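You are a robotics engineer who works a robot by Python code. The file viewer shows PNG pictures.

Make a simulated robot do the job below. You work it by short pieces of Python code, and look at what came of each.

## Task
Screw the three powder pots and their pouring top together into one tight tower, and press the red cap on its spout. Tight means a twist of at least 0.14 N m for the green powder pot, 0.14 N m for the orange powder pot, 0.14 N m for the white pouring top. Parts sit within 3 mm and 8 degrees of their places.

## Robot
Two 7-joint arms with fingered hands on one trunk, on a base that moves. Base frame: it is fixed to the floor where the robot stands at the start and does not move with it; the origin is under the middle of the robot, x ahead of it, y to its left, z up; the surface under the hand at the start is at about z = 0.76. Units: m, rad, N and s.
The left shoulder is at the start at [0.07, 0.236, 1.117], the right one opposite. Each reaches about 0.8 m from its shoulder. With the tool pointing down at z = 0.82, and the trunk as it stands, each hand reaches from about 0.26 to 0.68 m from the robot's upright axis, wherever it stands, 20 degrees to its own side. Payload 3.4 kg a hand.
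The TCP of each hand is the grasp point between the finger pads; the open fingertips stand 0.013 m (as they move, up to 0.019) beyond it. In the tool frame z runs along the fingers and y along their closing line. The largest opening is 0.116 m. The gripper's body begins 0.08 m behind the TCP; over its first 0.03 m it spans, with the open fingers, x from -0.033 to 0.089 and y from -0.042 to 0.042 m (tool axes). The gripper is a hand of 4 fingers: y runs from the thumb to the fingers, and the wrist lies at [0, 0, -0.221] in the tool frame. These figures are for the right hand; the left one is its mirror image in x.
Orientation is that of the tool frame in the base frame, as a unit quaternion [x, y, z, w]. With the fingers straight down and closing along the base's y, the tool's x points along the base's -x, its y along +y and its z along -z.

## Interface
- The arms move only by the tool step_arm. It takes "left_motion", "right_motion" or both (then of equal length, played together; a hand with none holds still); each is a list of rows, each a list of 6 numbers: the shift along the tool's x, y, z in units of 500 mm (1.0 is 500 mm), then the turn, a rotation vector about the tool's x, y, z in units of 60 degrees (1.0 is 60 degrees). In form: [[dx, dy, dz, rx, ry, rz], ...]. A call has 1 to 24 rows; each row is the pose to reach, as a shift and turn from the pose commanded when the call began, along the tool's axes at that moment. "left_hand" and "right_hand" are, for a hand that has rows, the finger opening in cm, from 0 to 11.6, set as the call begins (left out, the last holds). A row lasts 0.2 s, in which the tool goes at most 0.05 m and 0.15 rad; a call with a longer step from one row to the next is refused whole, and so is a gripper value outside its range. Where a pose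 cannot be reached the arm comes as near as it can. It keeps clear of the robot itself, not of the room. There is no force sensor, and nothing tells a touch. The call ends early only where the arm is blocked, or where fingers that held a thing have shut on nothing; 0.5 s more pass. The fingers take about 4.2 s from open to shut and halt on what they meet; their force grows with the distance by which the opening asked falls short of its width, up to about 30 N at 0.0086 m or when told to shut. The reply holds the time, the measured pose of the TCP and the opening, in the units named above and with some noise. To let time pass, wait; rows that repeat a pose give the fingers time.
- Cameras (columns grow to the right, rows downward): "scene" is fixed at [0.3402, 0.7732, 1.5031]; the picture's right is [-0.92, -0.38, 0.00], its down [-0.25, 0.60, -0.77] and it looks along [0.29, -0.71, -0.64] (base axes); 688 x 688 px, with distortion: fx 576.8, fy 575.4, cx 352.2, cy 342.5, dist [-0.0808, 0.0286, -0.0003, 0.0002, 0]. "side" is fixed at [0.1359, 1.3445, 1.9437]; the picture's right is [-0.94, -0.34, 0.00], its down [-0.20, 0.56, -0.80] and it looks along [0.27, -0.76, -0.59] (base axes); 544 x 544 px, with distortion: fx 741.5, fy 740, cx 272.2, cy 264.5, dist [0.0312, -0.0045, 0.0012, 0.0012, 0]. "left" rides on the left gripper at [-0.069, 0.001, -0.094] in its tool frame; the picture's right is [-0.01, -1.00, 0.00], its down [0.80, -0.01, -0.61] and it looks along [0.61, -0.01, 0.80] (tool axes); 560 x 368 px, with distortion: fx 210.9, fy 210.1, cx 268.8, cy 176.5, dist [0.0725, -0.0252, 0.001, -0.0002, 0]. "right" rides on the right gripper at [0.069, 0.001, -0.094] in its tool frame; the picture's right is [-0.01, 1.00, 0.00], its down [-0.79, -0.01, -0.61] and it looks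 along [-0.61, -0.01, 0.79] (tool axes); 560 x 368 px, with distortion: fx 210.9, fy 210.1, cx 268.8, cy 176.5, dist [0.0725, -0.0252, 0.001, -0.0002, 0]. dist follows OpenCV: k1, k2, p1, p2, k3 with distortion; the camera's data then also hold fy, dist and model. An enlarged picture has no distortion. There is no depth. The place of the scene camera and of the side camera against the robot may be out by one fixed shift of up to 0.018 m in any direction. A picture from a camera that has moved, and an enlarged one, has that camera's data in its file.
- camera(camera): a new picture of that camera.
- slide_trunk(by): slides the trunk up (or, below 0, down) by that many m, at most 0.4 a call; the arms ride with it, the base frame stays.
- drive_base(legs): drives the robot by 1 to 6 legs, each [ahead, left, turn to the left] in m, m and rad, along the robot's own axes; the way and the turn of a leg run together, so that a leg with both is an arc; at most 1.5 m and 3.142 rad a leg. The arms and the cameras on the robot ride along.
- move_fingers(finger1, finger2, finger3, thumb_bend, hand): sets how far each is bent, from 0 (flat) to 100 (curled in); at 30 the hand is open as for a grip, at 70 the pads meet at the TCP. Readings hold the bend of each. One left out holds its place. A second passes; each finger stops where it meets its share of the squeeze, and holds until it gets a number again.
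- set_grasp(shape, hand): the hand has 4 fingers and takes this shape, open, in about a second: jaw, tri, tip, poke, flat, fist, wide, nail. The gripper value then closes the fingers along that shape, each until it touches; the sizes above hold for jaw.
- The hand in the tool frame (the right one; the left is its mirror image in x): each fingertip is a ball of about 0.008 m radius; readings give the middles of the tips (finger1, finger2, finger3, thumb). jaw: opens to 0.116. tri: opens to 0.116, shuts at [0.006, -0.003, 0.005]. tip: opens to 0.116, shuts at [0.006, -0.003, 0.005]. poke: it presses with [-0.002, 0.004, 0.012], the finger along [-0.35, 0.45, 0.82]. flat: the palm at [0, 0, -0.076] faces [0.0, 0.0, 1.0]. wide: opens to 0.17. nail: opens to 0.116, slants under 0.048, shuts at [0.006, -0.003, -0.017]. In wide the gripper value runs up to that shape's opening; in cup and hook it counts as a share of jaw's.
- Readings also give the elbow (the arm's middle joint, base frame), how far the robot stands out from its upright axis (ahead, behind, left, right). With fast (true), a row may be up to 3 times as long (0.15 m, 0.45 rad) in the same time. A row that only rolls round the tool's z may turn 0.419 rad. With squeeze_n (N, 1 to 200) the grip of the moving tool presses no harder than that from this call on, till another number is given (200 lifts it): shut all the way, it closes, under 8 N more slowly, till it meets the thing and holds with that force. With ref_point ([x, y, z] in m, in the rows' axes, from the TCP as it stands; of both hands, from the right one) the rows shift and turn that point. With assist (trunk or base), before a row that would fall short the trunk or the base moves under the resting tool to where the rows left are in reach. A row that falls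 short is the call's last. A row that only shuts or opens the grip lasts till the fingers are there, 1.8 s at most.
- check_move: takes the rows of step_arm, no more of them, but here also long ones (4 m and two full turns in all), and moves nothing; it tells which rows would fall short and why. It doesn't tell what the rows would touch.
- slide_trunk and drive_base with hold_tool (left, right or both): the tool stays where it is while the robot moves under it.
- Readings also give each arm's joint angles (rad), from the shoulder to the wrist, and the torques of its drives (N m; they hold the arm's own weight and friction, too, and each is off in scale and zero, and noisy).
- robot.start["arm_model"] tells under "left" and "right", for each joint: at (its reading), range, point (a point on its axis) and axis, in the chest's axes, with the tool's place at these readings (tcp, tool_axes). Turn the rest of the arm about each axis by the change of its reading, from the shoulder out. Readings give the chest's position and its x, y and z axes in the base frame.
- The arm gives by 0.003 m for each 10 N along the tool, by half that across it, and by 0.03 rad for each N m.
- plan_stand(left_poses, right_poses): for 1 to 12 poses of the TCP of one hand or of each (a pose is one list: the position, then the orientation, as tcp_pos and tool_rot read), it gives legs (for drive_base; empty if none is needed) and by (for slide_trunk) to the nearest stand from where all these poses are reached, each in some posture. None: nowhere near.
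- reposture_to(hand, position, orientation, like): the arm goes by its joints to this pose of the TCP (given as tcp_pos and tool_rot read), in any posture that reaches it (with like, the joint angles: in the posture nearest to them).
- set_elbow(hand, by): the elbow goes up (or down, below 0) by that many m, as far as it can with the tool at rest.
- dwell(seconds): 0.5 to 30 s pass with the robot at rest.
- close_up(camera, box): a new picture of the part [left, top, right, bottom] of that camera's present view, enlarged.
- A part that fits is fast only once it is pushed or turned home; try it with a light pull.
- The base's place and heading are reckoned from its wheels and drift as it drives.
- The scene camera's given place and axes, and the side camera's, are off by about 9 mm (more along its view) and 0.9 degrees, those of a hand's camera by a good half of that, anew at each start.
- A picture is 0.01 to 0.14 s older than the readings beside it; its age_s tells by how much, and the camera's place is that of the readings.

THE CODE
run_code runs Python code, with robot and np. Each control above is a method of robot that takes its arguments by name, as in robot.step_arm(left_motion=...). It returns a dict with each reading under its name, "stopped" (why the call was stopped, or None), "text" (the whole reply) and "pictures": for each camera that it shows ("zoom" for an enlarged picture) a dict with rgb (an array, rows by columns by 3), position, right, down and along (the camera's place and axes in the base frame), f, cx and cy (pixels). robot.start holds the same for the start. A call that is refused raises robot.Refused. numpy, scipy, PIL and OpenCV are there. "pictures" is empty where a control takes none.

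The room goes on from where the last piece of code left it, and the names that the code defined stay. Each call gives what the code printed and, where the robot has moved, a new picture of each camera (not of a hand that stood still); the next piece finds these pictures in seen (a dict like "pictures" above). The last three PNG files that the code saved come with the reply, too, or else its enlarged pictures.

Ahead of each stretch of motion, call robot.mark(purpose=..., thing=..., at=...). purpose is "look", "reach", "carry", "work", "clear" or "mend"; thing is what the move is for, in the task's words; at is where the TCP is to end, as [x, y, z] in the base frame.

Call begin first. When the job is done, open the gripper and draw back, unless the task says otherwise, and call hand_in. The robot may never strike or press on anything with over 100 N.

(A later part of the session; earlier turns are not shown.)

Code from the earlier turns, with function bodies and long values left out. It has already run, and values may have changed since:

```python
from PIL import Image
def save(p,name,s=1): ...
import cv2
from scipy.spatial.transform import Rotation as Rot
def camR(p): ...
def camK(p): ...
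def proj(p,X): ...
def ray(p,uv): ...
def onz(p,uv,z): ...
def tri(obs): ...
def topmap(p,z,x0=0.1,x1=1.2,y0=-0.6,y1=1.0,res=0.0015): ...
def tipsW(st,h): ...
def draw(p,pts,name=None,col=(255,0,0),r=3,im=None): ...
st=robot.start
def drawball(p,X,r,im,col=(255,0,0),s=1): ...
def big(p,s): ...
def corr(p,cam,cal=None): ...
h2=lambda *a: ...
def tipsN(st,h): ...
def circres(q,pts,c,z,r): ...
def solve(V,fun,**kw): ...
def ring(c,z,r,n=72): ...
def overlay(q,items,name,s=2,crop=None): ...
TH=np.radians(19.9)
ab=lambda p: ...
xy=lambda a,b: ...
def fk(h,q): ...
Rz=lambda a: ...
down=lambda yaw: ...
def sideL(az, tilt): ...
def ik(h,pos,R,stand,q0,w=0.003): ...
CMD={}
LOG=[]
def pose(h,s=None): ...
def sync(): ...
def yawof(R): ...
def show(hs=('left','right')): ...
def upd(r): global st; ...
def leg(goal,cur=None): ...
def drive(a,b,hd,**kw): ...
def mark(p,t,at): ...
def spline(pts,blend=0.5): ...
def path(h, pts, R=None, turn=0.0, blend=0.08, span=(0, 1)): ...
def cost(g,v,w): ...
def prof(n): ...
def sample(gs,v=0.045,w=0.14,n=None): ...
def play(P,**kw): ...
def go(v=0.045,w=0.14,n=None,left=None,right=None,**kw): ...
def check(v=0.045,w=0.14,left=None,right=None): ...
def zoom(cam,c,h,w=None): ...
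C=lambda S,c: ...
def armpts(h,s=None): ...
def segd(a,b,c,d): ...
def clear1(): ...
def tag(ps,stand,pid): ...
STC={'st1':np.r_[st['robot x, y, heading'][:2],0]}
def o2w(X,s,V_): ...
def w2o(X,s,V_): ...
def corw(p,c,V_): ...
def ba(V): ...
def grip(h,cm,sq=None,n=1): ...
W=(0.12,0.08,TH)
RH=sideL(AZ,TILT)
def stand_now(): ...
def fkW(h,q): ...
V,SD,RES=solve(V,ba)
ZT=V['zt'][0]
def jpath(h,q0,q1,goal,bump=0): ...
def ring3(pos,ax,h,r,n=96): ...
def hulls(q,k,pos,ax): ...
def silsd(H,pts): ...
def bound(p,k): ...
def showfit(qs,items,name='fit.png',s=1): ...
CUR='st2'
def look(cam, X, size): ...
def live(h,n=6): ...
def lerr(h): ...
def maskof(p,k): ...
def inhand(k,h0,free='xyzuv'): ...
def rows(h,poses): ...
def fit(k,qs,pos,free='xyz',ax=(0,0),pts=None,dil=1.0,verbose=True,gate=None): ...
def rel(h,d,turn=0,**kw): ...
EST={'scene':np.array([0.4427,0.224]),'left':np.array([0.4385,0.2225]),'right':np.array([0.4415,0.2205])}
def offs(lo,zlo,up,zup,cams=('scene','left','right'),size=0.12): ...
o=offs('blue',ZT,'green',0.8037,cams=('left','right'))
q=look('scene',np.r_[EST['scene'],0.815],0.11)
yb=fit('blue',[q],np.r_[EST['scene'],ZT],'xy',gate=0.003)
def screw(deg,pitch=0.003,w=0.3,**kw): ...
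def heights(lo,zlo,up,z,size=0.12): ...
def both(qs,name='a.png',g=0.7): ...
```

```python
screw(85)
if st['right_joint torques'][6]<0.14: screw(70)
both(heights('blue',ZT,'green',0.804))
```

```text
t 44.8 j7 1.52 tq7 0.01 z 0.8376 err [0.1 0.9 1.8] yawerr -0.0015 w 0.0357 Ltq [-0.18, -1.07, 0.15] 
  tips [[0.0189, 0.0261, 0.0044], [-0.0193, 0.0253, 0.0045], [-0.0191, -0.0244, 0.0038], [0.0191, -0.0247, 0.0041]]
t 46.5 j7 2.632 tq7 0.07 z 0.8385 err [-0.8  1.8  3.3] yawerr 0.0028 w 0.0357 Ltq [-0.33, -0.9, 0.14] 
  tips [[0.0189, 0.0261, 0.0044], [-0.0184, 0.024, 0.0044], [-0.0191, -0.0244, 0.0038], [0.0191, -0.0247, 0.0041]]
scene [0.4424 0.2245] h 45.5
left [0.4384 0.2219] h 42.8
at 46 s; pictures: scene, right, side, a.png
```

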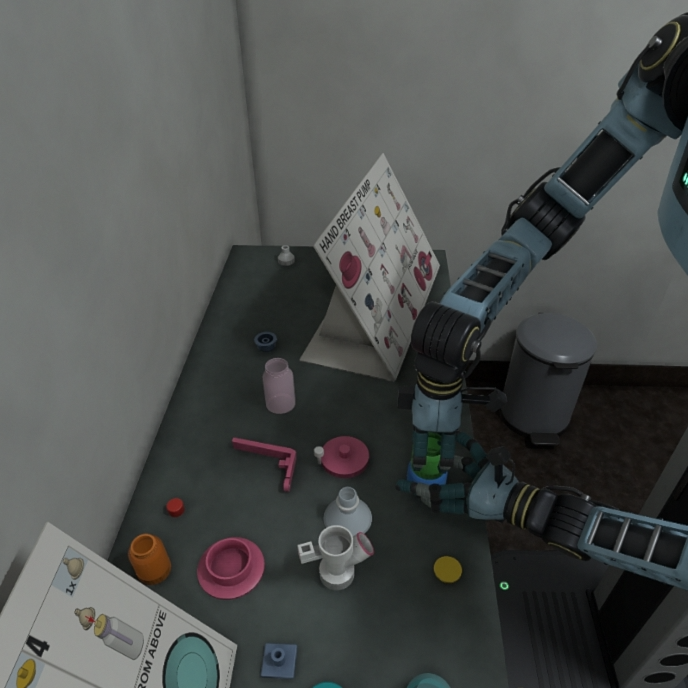

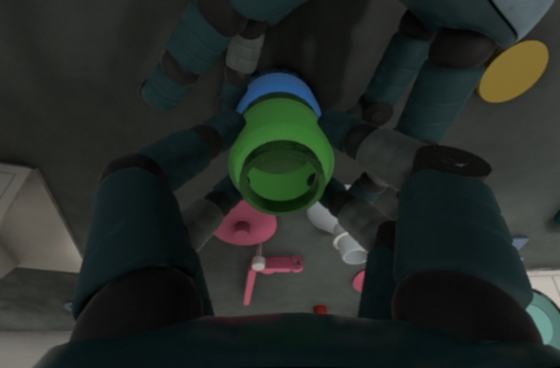

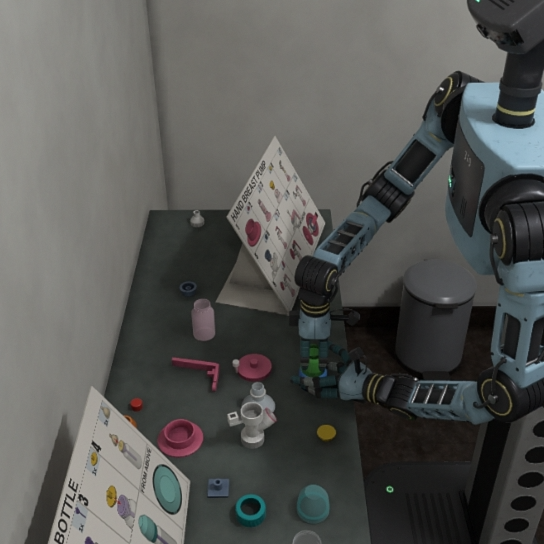

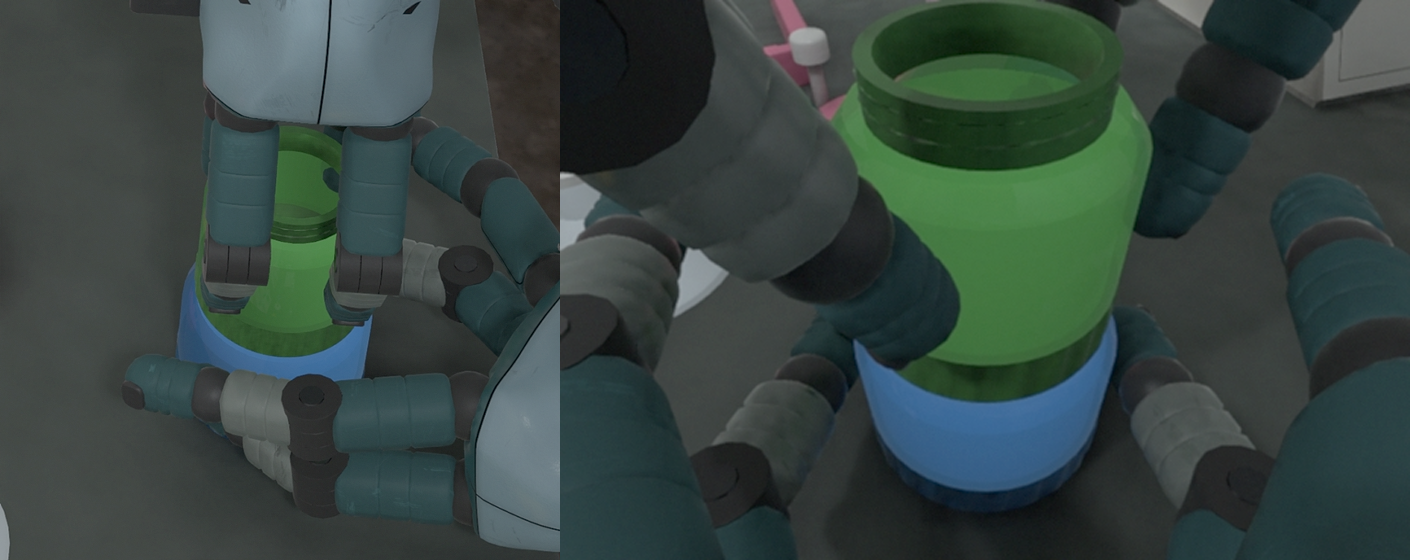

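```python
def regrip(deg,cm,sq,up=0.003):
    grip('right',cm)
    rel('right',[0,0,up],turn=np.radians(deg),w=0.38)
    print('back: j7',st['right_joint angles'][6],'tq7',st['right_joint torques'][6],st['stopped'])
    grip('right',0,sq);print('closed w',st['right_gripper_width'],'tq7',st['right_joint torques'][6],pose('right')[0])
regrip(335,5.4,14,0.004)
heights('blue',ZT,'green',0.804)
if not st['stopped']:
    screw(90)
both(heights('blue',ZT,'green',0.803))
```

```text
back: j7 -2.712 tq7 0.06 None
closed w 0.0364 tq7 -0.03 [0.4402 0.2201 0.8392]
scene [0.4425 0.2232] h 44.7
left [0.4386 0.2216] h 43.0
t 55.3 j7 -1.211 tq7 0.04 z 0.8397 err [-0.2  1.2  1.2] yawerr -0.002 w 0.0364 Ltq [-0.23, -0.63, 0.15] 
  tips [[0.0186, 0.0242, 0.0038], [-0.0186, 0.024, 0.0045], [-0.0191, -0.0257, 0.0036], [0.0188, -0.0254, 0.0034]]
scene [0.4426 0.2241] h 44.7
left [0.4388 0.2219] h 42.4
at 55 s; pictures: scene, right, side, a.png
```

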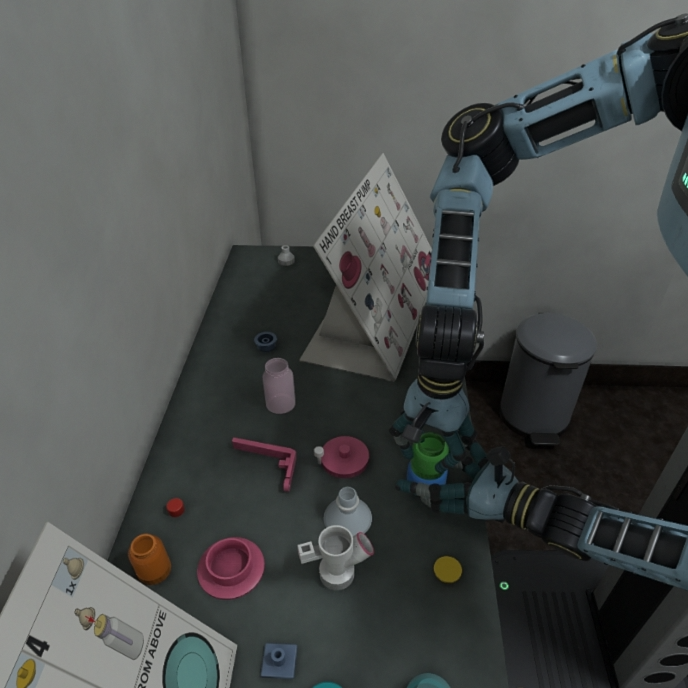

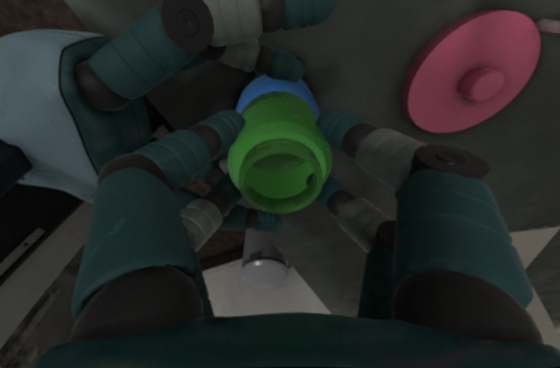

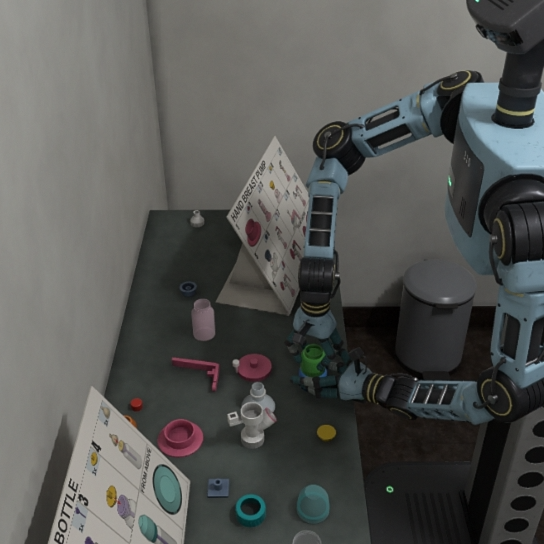

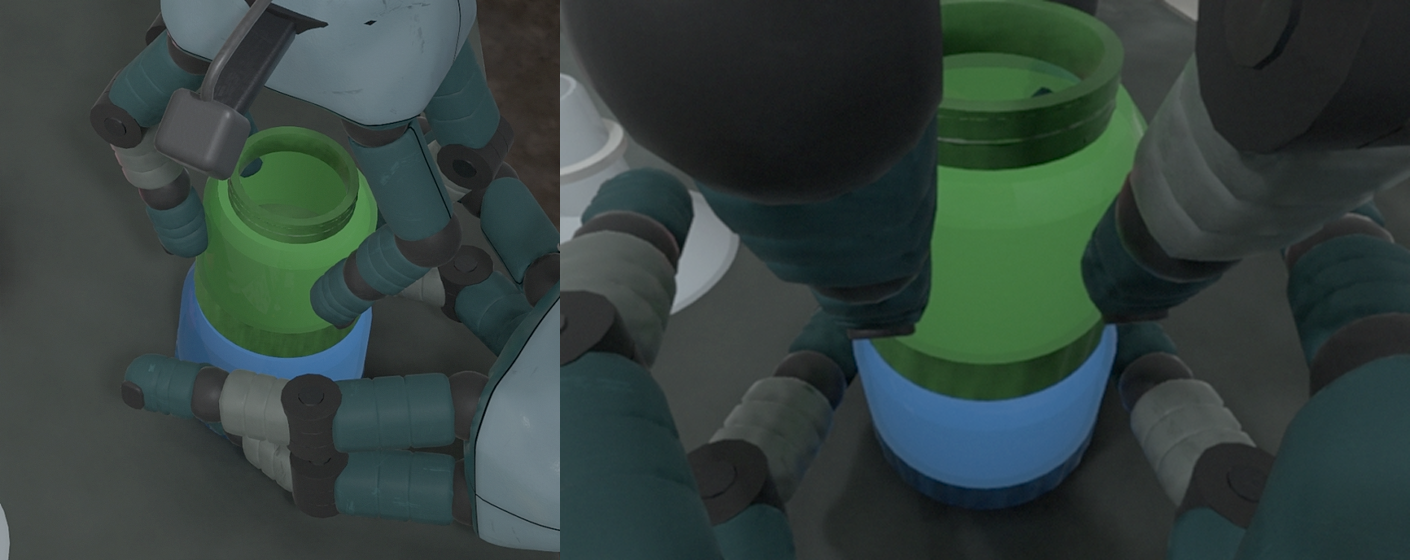

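```python
for i in range(4):
    screw(60)
    if st['stopped'] or st['right_joint torques'][6]>0.13: break
both(heights('blue',ZT,'green',0.802))
```

```text
t 57.0 j7 -0.23 tq7 0.0 z 0.8392 err [-0.5  1.1  1.2] yawerr -0.0013 w 0.0364 Ltq [-0.35, -0.68, 0.17] 
  tips [[0.0186, 0.0242, 0.0038], [-0.0186, 0.024, 0.0045], [-0.0191, -0.0257, 0.0036], [0.0188, -0.0254, 0.0034]]
t 58.6 j7 0.731 tq7 0.03 z 0.8381 err [-1.2  0.8  0.6] yawerr -0.0002 w 0.0364 Ltq [-0.26, -0.78, 0.18] 
  tips [[0.0186, 0.0242, 0.0038], [-0.0186, 0.024, 0.0045], [-0.0191, -0.0257, 0.0036], [0.0188, -0.0254, 0.0034]]
t 60.2 j7 1.677 tq7 0.01 z 0.838 err [-1.5  0.8  1. ] yawerr -0.002 w 0.0364 Ltq [-0.17, -0.69, 0.16] 
  tips [[0.0186, 0.0242, 0.0038], [-0.0186, 0.024, 0.0045], [-0.0191, -0.0257, 0.0036], [0.0188, -0.0254, 0.0034]]
t 61.8 j7 2.59 tq7 0.01 z 0.8363 err [-0.3  0.5 -0.2] yawerr -0.0013 w 0.0364 Ltq [-0.14, -0.8, 0.18] 
  tips [[0.0186, 0.0242, 0.0038], [-0.0186, 0.024, 0.0045], [-0.0191, -0.0257, 0.0036], [0.0188, -0.0254, 0.0034]]
scene [0.4428 0.2239] h 43.1
left [0.4389 0.2215] h 40.3
at 62 s; pictures: scene, right, side, a.png
```

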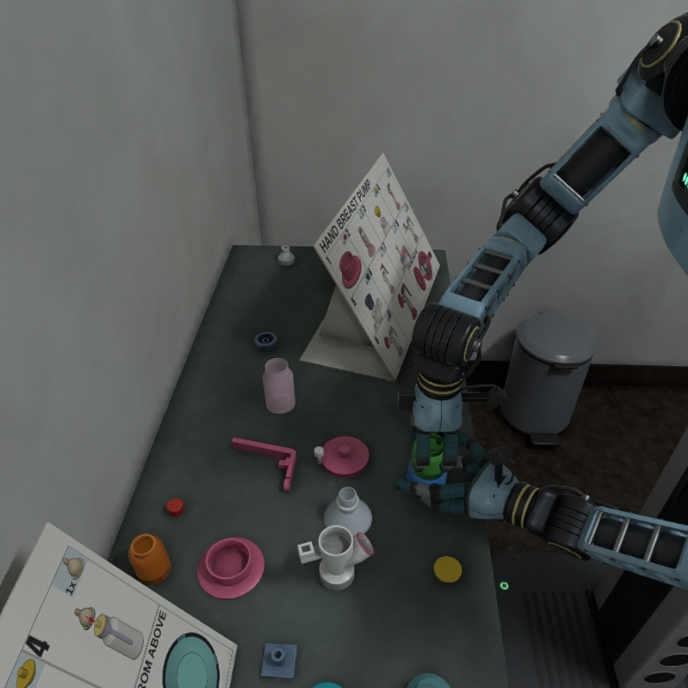

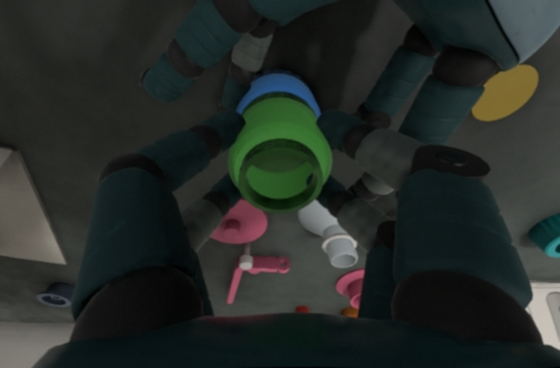

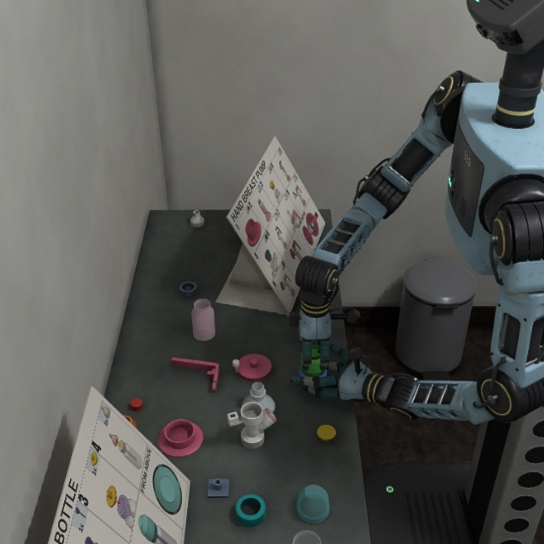

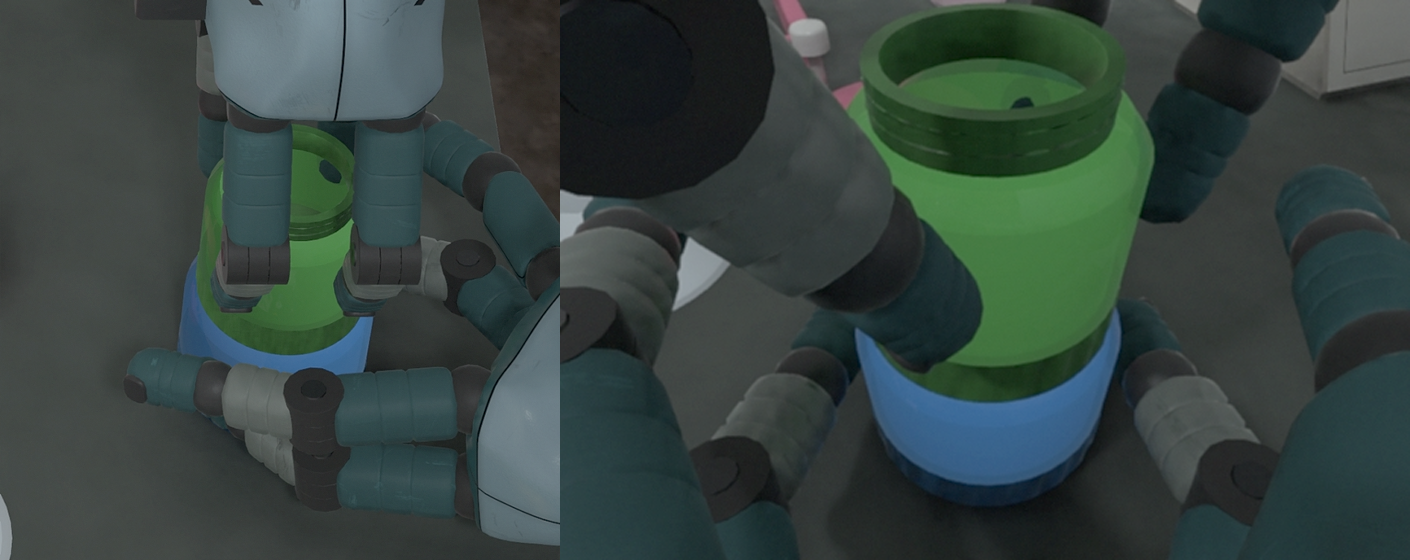

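```python
regrip(210,5.4,14,0.002)
tot=665
for i in range(7):
    screw(30);tot+=30
    if st['stopped'] or st['right_joint torques'][6]>0.12: break
print(tot)
both(heights('blue',ZT,'green',0.801))
```

```text
back: j7 -0.716 tq7 0.02 None
closed w 0.0365 tq7 -0.04 [0.4397 0.2201 0.8391]
t 68.8 j7 -0.227 tq7 0.07 z 0.8391 err [-1.2  1.3  0.9] yawerr 0.003 w 0.0365 Ltq [-0.21, -0.48, 0.22] 
  tips [[0.0186, 0.0265, 0.0047], [-0.019, 0.0253, 0.0039], [-0.0192, -0.0257, 0.005], [0.0189, -0.025, 0.0033]]
t 70.2 j7 0.25 tq7 0.22 z 0.839 err [-1.2  0.8  1. ] yawerr 0.004 w 0.0353 Ltq [0.17, -0.73, 0.24] 
  tips [[0.0185, 0.026, 0.0045], [-0.019, 0.0253, 0.0039], [-0.0192, -0.0257, 0.005], [0.0189, -0.025, 0.0033]]
725
scene [0.443  0.2229] h 42.2
left [0.4384 0.2198] h 40.2
at 70 s; pictures: scene, right, side, a.png
```

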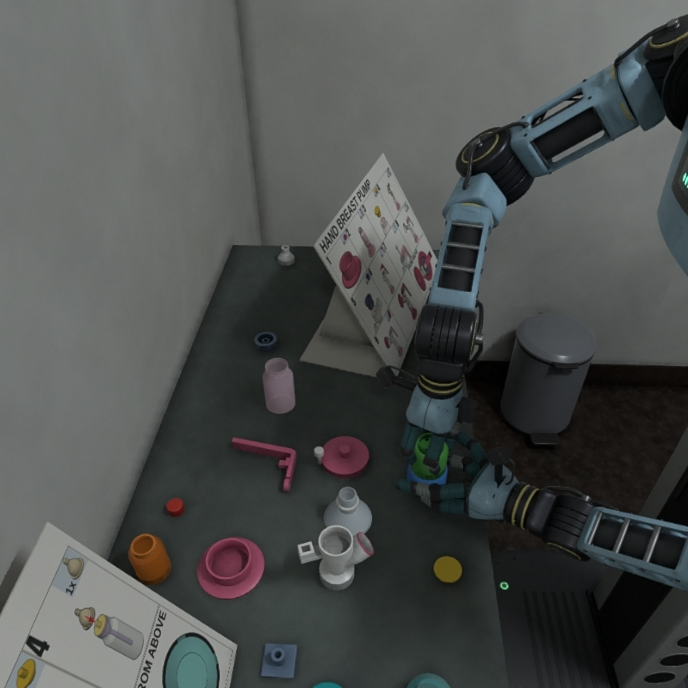

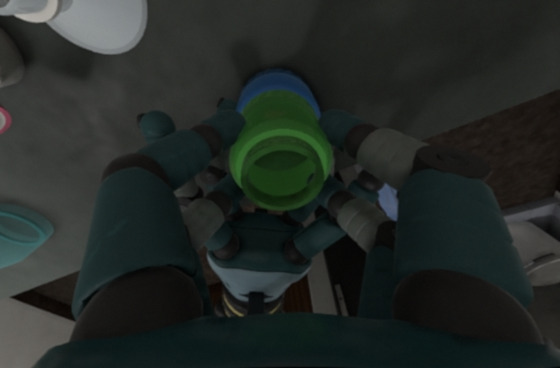

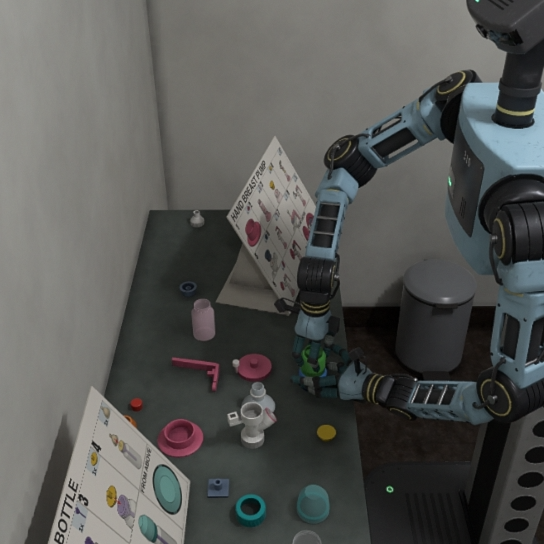

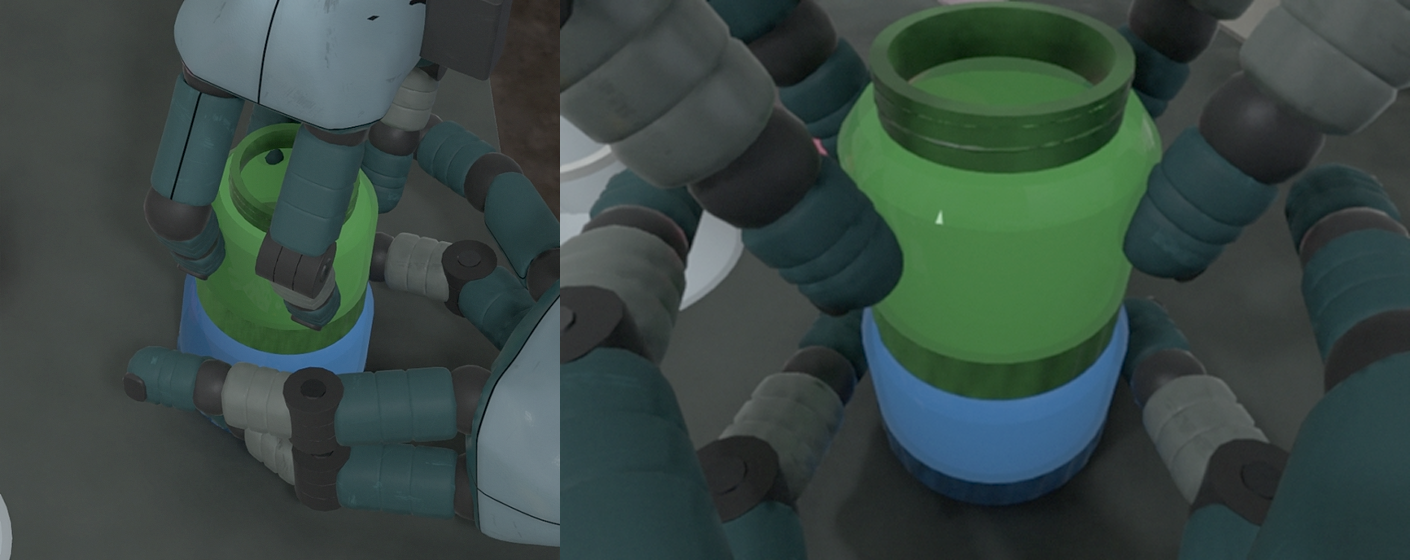

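```python
def knurl(z,size=0.07): return look('left',np.r_[EST['left'],z]-0.02*np.r_[RH[:2,2],0],size)
k0=knurl(0.785)
screw(10)
k1=knurl(0.785)
both([k0,k1],g=0.5)
print([ (l['t'],l['right_joint torques'][6]) for l in LOG])
```

```text
t 71.2 j7 0.407 tq7 0.42 z 0.8378 err [-0.2  1.  -0.1] yawerr 0.0096 w 0.0353 Ltq [-0.01, -1.18, 0.27] 
  tips [[0.0185, 0.026, 0.0045], [-0.019, 0.0253, 0.0039], [-0.0192, -0.0257, 0.005], [0.0189, -0.025, 0.0033]]
[(3.2, 0.03), (6.3, 0.04), (10.2, 0.07), (11.8, 0.01), (13.6, -0.04), (17.0, 0.0), (20.2, 0.04), (25.1, 0.03), (26.2, -0.05), (27.4, 0.0), (29.7, -0.04), (32.2, 0.01), (33.8, -0.03), (36.3, 0.06), (37.4, -0.02), (38.4, -0.03), (39.7, 0.01), (42.9, 0.03), (44.8, 0.01), (46.5, 0.07), (47.6, -0.08), (51.7, 0.06), (53.4, -0.03), (55.3, 0.04), (57.0, 0.0), (58.6, 0.03), (60.2, 0.01), (61.8, 0.01), (63.0, 0.02), (66.0, 0.02), (67.4, -0.04), (68.8, 0.07), (70.2, 0.22), (71.2, 0.42)]
at 71 s; pictures: scene, right, side, a.png
```

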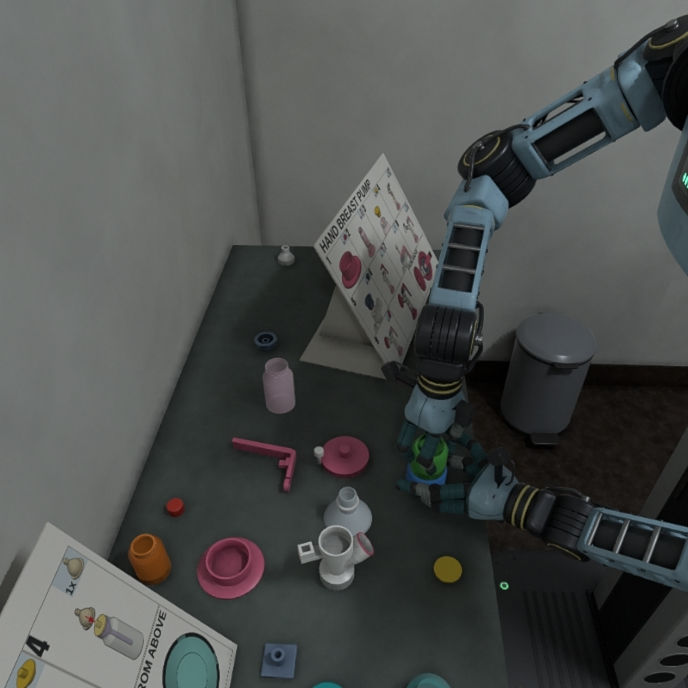

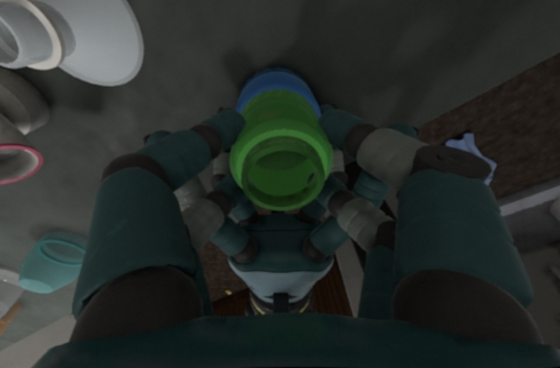

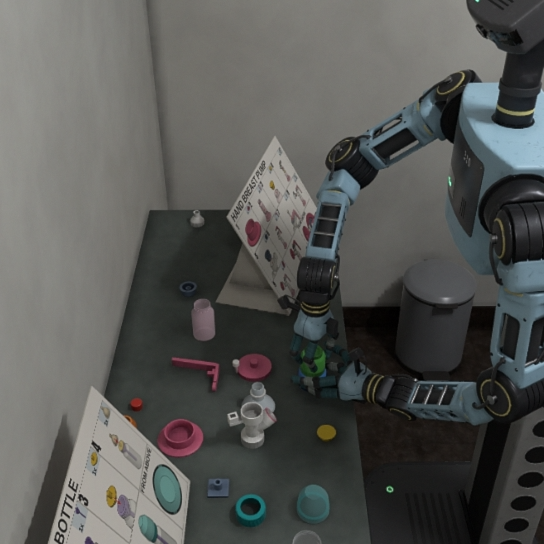

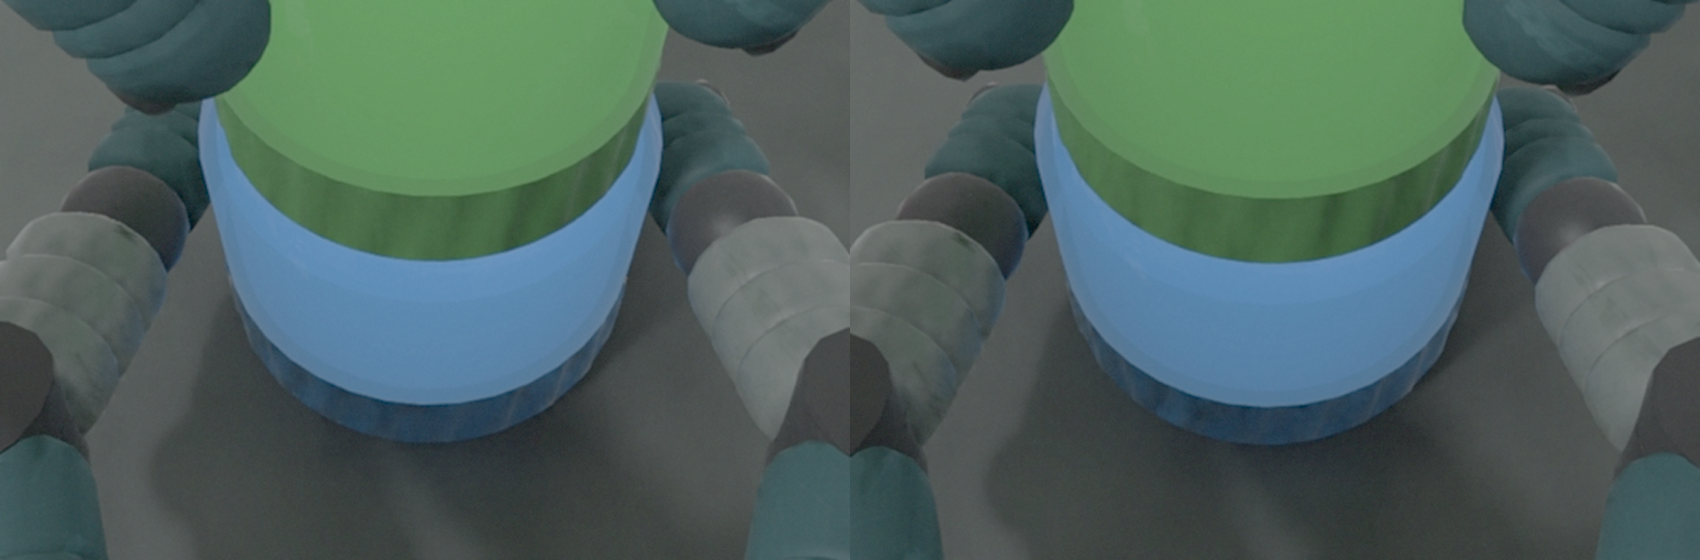

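```python
HOLDc=CMD['left'][0].copy();TWR=CMD['right'][0][:2].copy();print(HOLDc,TWR)
preL=HOLDc-0.12*np.r_[RH[:2,2],0]+[0,0,0.07]
mark('clear','green powder pot',np.r_[xy(0.49,-0.13),1.0])
play({h:[CMD[h]] for h in CMD},right_hand=6.0,left_hand=11.6);show()
gl=path('left',[HOLDc-0.06*RH[:,2],preL])
gr=path('right',[np.r_[TWR,0.93],np.r_[xy(0.49,-0.13),1.0]],turn=-np.radians(90),span=(0.1,1),blend=0.05)
if st['right_gripper_width']>0.055 and max(st['left_bend'])<40:
    go(left=gl,right=gr);show()
    mark('reach','orange powder pot',np.r_[V['orange'],0.806])
    LS=(0.23,0.22,TH+np.radians(40))
    if not st['stopped']: drive(*LS);show()
```

```text
[0.4382 0.2226 0.8059] [0.4405 0.2193]
t 72.8 stopped None base [0.0875, 0.1156, 0.346] chest [0.0891, 0.1188, 1.3293]
left [0.4368 0.2216 0.8069] err [-1.4 -1.   1. ] roterr [-0.0006 -0.0017 -0.0012] w 0.1155 [30.0, 32.0, 31.0, 30.0] 
   q [-0.103, 0.251, -0.979, 1.154, -2.436, -0.597, -2.061] tq [2.68, -1.88, 0.95, 4.91, -0.38, -0.83, 0.21] elbow [0.0458, 0.4013, 1.0575]
right [0.4408 0.2199 0.8385] err [0.3 0.6 0.6] roterr [-0.0014  0.0043 -0.0026] w 0.0604 [49.0, 50.0, 49.0, 49.0] 
   q [0.869, 0.335, -1.614, 1.557, -2.244, 1.311, 0.415] tq [9.01, -2.7, 4.7, 2.7, 0.1, -0.1, -0.01] elbow [0.4447, -0.0723, 1.1542]
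t 76.0 stopped None base [0.0875, 0.1156, 0.346] chest [0.0888, 0.1183, 1.3286]
left [0.3236 0.2524 0.8758] err [-0.5 -1.  -0.1] roterr [ 0.0009 -0.0003 -0.0029] w 0.1159 [30.0, 30.0, 30.0, 30.0] 
   q [-0.503, 0.6, -0.866, 1.721, -2.365, -0.586, -2.236] tq [-1.27, 1.48, 0.1, 5.6, -0.5, -0.79, 0.23] elbow [-0.0644, 0.4553, 1.1108]
right [0.5056 0.0462 1.0017] err [0.6 1.7 1.7] roterr [ 0.004  -0.0021 -0.0012] w 0.0604 [49.0, 50.0, 49.0, 49.0] 
   q [0.771, 1.044, -1.079, 2.196, -2.005, 1.599, 1.703] tq [7.39, 2.41, 5.19, 1.73, 0.14, 0.0, -0.01] elbow [0.4235, -0.2498, 1.2261]
leg [0.153134685809892, 0.09758652049173878, 0.6994522219446034]
t 78.7 stopped None base [0.1388, 0.2866, 1.048] chest [0.142, 0.2892, 1.3285]
left [0.2329 0.5441 0.8755] err [0. 0. 0.] roterr [0. 0. 0.] w 0.1159 [30.0, 30.0, 30.0, 30.0] 
   q [-0.503, 0.6, -0.867, 1.719, -2.367, -0.588, -2.234] tq [-1.45, 1.26, 0.14, 5.47, -0.36, -0.72, 0.16] elbow [-0.1952, 0.4487, 1.1111]
right [0.5062 0.5018 1.0023] err [0. 0. 0.] roterr [0. 0. 0.] w 0.0604 [49.0, 50.0, 49.0, 49.0] 
   q [0.773, 1.045, -1.079, 2.194, -2.002, 1.602, 1.702] tq [7.47, 2.5, 5.29, 1.95, 0.12, -0.05, 0.0] elbow [0.6364, 0.2222, 1.2255]
at 79 s; pictures: scene, right, left, side
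```

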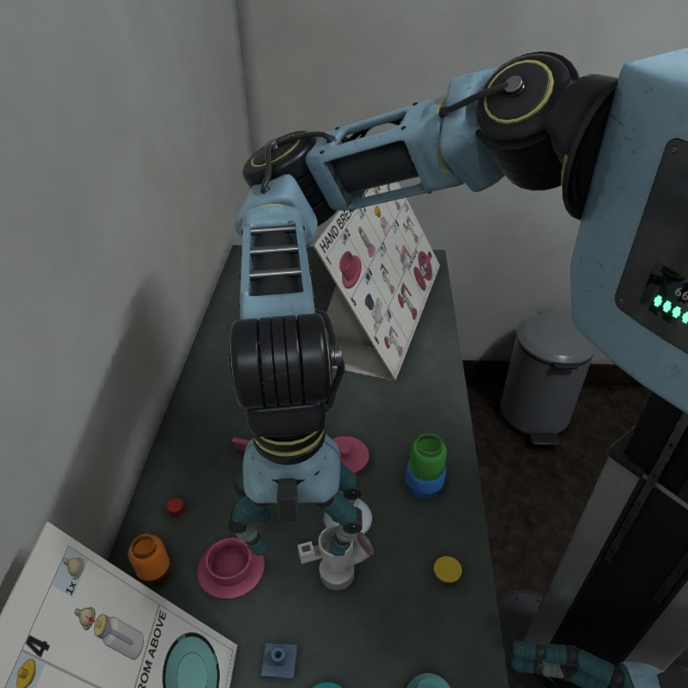

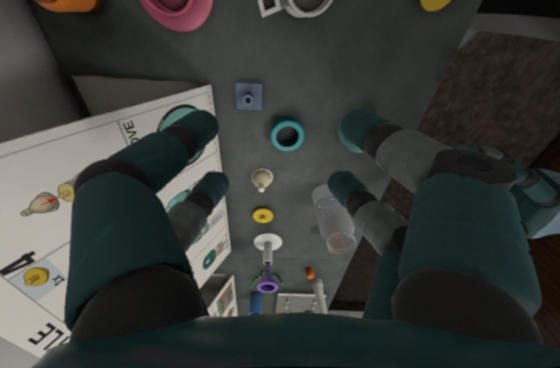

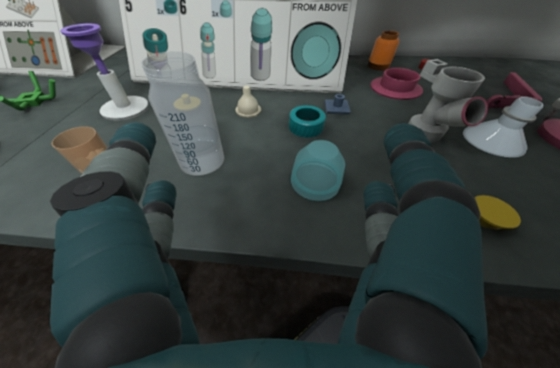

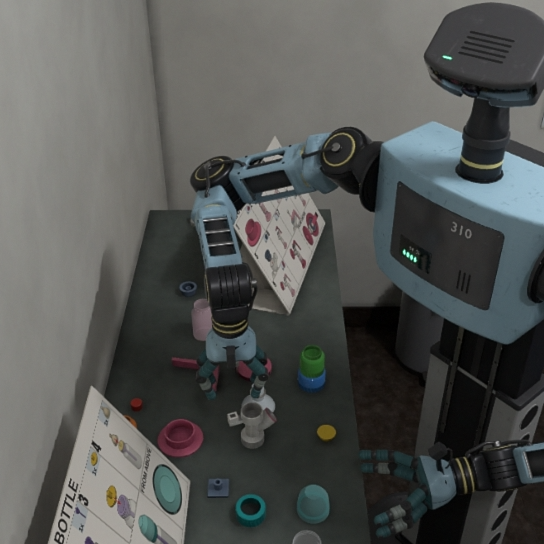

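```python
V['o_top']=np.r_[V['orange'],V['o_rim'][1]]
def register(name,obs,prior):
    global CUR
    STC[name]=np.r_[st['robot x, y, heading'][:2],0]
    def f(U):
        R={'p':(U[name]-prior)/[.006,.006,.012]}
        for i,(c,p,uv,k,s) in enumerate(obs): R[i]=(proj(corr(p,c),w2o(V[k],name,U))[0]-uv)/s
        return R
    U,S,R=solve({name:prior},f);V[name]=U[name];CUR=name;print(name,U[name],S[name],[np.round(r,1) for r in R.values()])
S=seen
register('st3',[('right',S['right'],(247,99),'sq',1),('left',S['left'],(497,212),'yellow',2),('left',S['left'],(339,97),'sq',1),('left',S['left'],(463,74),'pump',1.5),('left',S['left'],(390,32),'o_top',1)],V['st2'])
O=w2o(np.r_[V['orange'],ZT],CUR,V);print(O,ab(O))
fit('orange',[look('left',O+[0,0,.03],0.1)],O,'xy')
for k in('s2top','s2low'):print(k,ab(w2o(V[k],CUR,V)))
q=look('scene',np.r_[xy(0.92,0.18),0.77],0.2)
both([q,look('right',np.r_[xy(0.93,0.3),0.77],0.25)],g=0.6)
```

```text
st3 [-0.0037 -0.0001  0.0002] [0.0017 0.0022 0.0054] [array([-0.1,  0.3, -0.6]), array([1.7, 0.1]), array([-0.8, -2. ]), array([ 1.6, -0.4]), array([-1.1, -0.1]), array([0.6, 1. ])]
[0.7429 0.5096 0.7609] [0.872  0.2263]
orange fit [0.7434 0.5099 0.7609 0.     0.    ] dil [0.1648] inl 0.89 636
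s2top [0.8889 0.3193]
s2low [0.7374 0.321 ]
at 79 s; pictures: a.png
```

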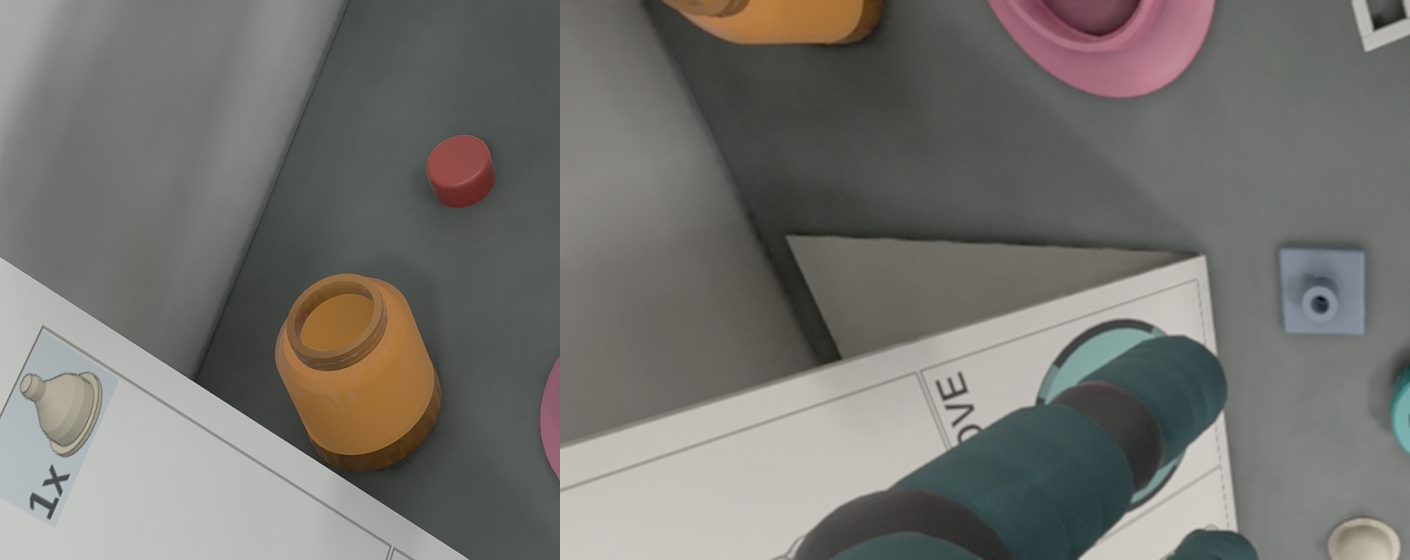

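```python
yaw=yawof(CMD['right'][1]);tn=(TH+0.05-yaw+np.pi)%(2*np.pi)-np.pi;print(np.degrees(tn))
gr=path('right',[np.r_[xy(0.76,0.218),0.92],np.r_[O[:2],0.88],np.r_[O[:2],0.855]],R=down(TH+0.05),turn=tn,span=(0,0.6),blend=0.04)
check(right=path('right',[np.r_[xy(0.76,0.218),0.92],np.r_[O[:2],0.88],np.r_[O[:2],0.80]],R=down(TH+0.05),turn=tn,span=(0,0.5),blend=0.04))
go(right=gr,v=0.03);show(['right'])
q=look('right',O+[0,0,.035],0.11);yo=fit('orange',[q],O,'xy');fit('orange',[q],O,'xyz')
showfit([q],[('orange',yo)])
```

```text
-89.91861437662918
17 rows: every row is in reach
right fingertips at the last pose, as now bent (base frame): [[0.71, 0.537, 0.794], [0.746, 0.551, 0.794], [0.775, 0.482, 0.794], [0.74, 0.466, 0.794]]
t 83.4 stopped None base [0.1389, 0.2866, 1.048] chest [0.1424, 0.289, 1.3294]
right [0.7431 0.5102 0.8532] err [ 0.2  0.6 -1.8] roterr [-0.0004  0.002  -0.0029] w 0.0604 [49.0, 50.0, 49.0, 49.0] 
   q [0.682, 0.855, -0.949, 1.107, -2.014, 1.239, 2.374] tq [9.99, 4.38, 4.59, 1.71, 0.1, 0.01, 0.0] elbow [0.6172, 0.2562, 1.1873]
orange fit [0.7448 0.5095 0.7609 0.     0.    ] dil [1.668] inl 1.0 545
orange fit [0.7447 0.5094 0.7613 0.     0.    ] dil [1.4258] inl 1.0 545
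at 83 s; pictures: scene, right, side, fit.png
```

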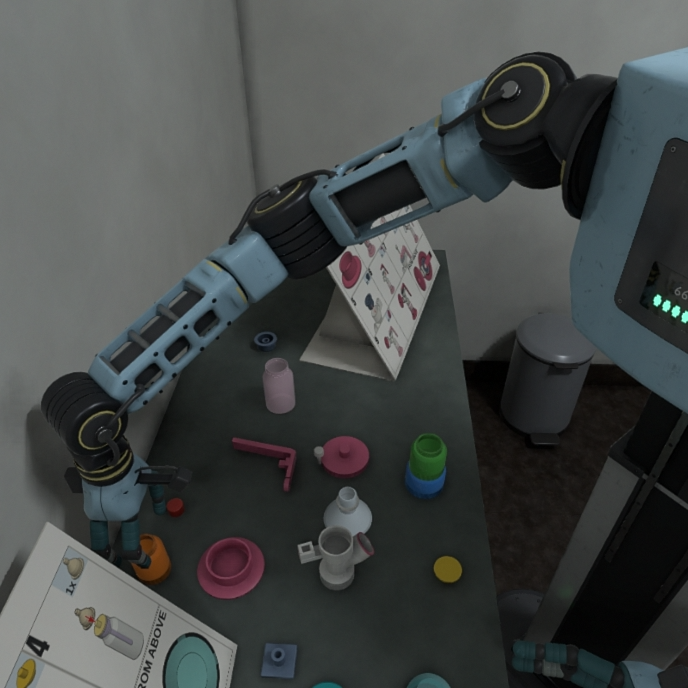

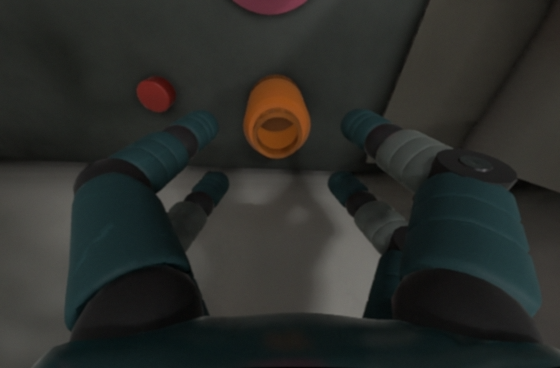

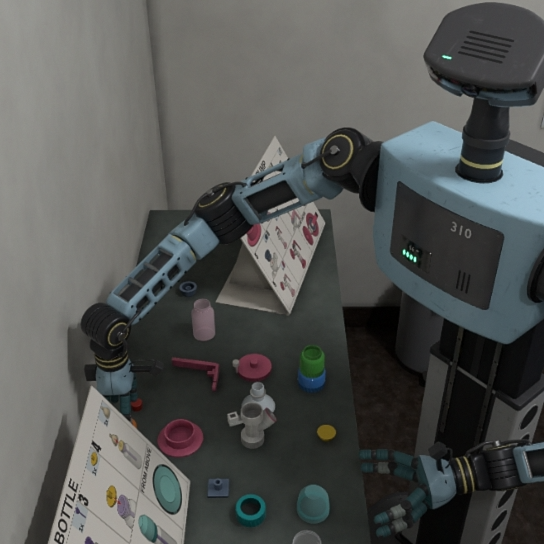

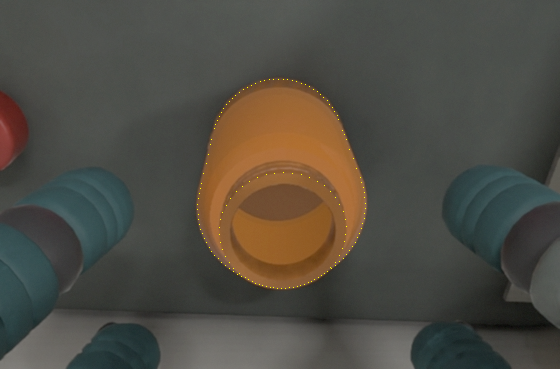

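```python
Cc=w2o(np.r_[V['cap'],ZT],CUR,V);print(Cc);fit('cap',[look('right',Cc+[0,0,.007],0.06)],Cc,'xy')
go(right=path('right',[[0.7443,0.509,0.84],[0.7443,0.509,0.8045]]),v=0.02);show(['right'])
assert not st['stopped']
grip('right',0,14);show(['right']);print(st['right_fingertips'])
q,y=inhand('orange',0.042,'xyz')
assert 0.018<st['right_gripper_width']<0.036
mark('carry','orange powder pot',np.r_[TWR,0.897])
gr=path('right',[[0.7425,0.508,0.885],np.r_[xy(0.74,0.215),0.945],np.r_[xy(0.63,0.27),0.98]],turn=np.radians(150),span=(0.28,1),blend=0.04)
check(right=gr,w=0.148)
go(right=gr,w=0.148);show(['right'])
if not st['stopped']: drive(*W);show()
```

```text
[0.7717 0.4169 0.7609]
cap fit [0.7732 0.4163 0.7609 0.     0.    ] dil [0.4236] inl 1.0 508
t 84.7 stopped None base [0.1389, 0.2866, 1.048] chest [0.1424, 0.2892, 1.3294]
right [0.7442 0.5091 0.8028] err [-0.1  0.1 -1.7] roterr [-0.0004  0.002  -0.0029] w 0.0604 [49.0, 50.0, 49.0, 49.0] 
   q [0.681, 0.724, -0.969, 0.866, -2.026, 1.126, 2.272] tq [10.51, 4.11, 3.58, 1.85, 0.06, -0.13, 0.01] elbow [0.5962, 0.2794, 1.1669]
t 86.7 stopped None base [0.1389, 0.2866, 1.048] chest [0.1424, 0.2891, 1.3294]
right [0.744  0.5092 0.8028] err [-0.3  0.2 -1.7] roterr [-0.0004  0.002  -0.0029] w 0.028 [61.0, 61.0, 61.0, 60.0] 
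   q [0.679, 0.724, -0.969, 0.867, -2.028, 1.124, 2.274] tq [10.2, 4.82, 3.69, 1.32, 0.12, 0.01, -0.03] elbow [0.5962, 0.2794, 1.1669]
[[0.0194, 0.0211, 0.0041], [-0.0195, 0.0207, 0.0042], [-0.0182, -0.0204, 0.003], [0.0195, -0.0205, 0.0034]]
orange fit [0.7434 0.5094 0.7621 0.     0.    ] dil [-0.1135] inl 0.74 613
 in hand [ 0.0011 -0.      0.0413] axis [-0.0002  0.0019 -1.    ]
22 rows: every row is in reach
right fingertips at the last pose, as now bent (base frame): [[0.516, 0.445, 0.974], [0.478, 0.45, 0.974], [0.484, 0.492, 0.974], [0.521, 0.487, 0.974]]
t 91.6 stopped None base [0.1389, 0.2866, 1.048] chest [0.1425, 0.2885, 1.3272]
right [0.4992 0.4683 0.9794] err [-1.3 -0.  -0.6] roterr [-0.0022 -0.0039 -0.0038] w 0.0278 [61.0, 61.0, 61.0, 60.0] 
   q [0.723, 1.141, -1.147, 2.281, -2.058, 1.511, 0.691] tq [6.31, 2.69, 4.89, 2.38, 0.14, -0.06, -0.07] elbow [0.6356, 0.1982, 1.2315]
leg [-0.1535181645103251, -0.09844926221368472, -0.7006794788531285]
t 94.0 stopped None base [0.0893, 0.1182, 0.347] chest [0.0903, 0.1174, 1.3284]
left [0.3252 0.2517 0.8755] err [0. 0. 0.] roterr [0. 0. 0.] w 0.1159 [30.0, 30.0, 30.0, 30.0] 
   q [-0.504, 0.602, -0.866, 1.723, -2.365, -0.586, -2.236] tq [-0.49, 0.91, 0.07, 5.48, -0.41, -0.69, 0.26] elbow [-0.0644, 0.456, 1.1121]
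right [0.4808 0.0242 0.9787] err [0. 0. 0.] roterr [0. 0. 0.] w 0.0278 [61.0, 61.0, 61.0, 60.0] 
   q [0.721, 1.147, -1.147, 2.279, -2.054, 1.506, 0.681] tq [6.68, 3.29, 5.09, 2.09, 0.09, 0.05, 0.0] elbow [0.4092, -0.2704, 1.2358]
at 94 s; pictures: scene, right, left, side, 208_zoom.png, 213_zoom.png
```

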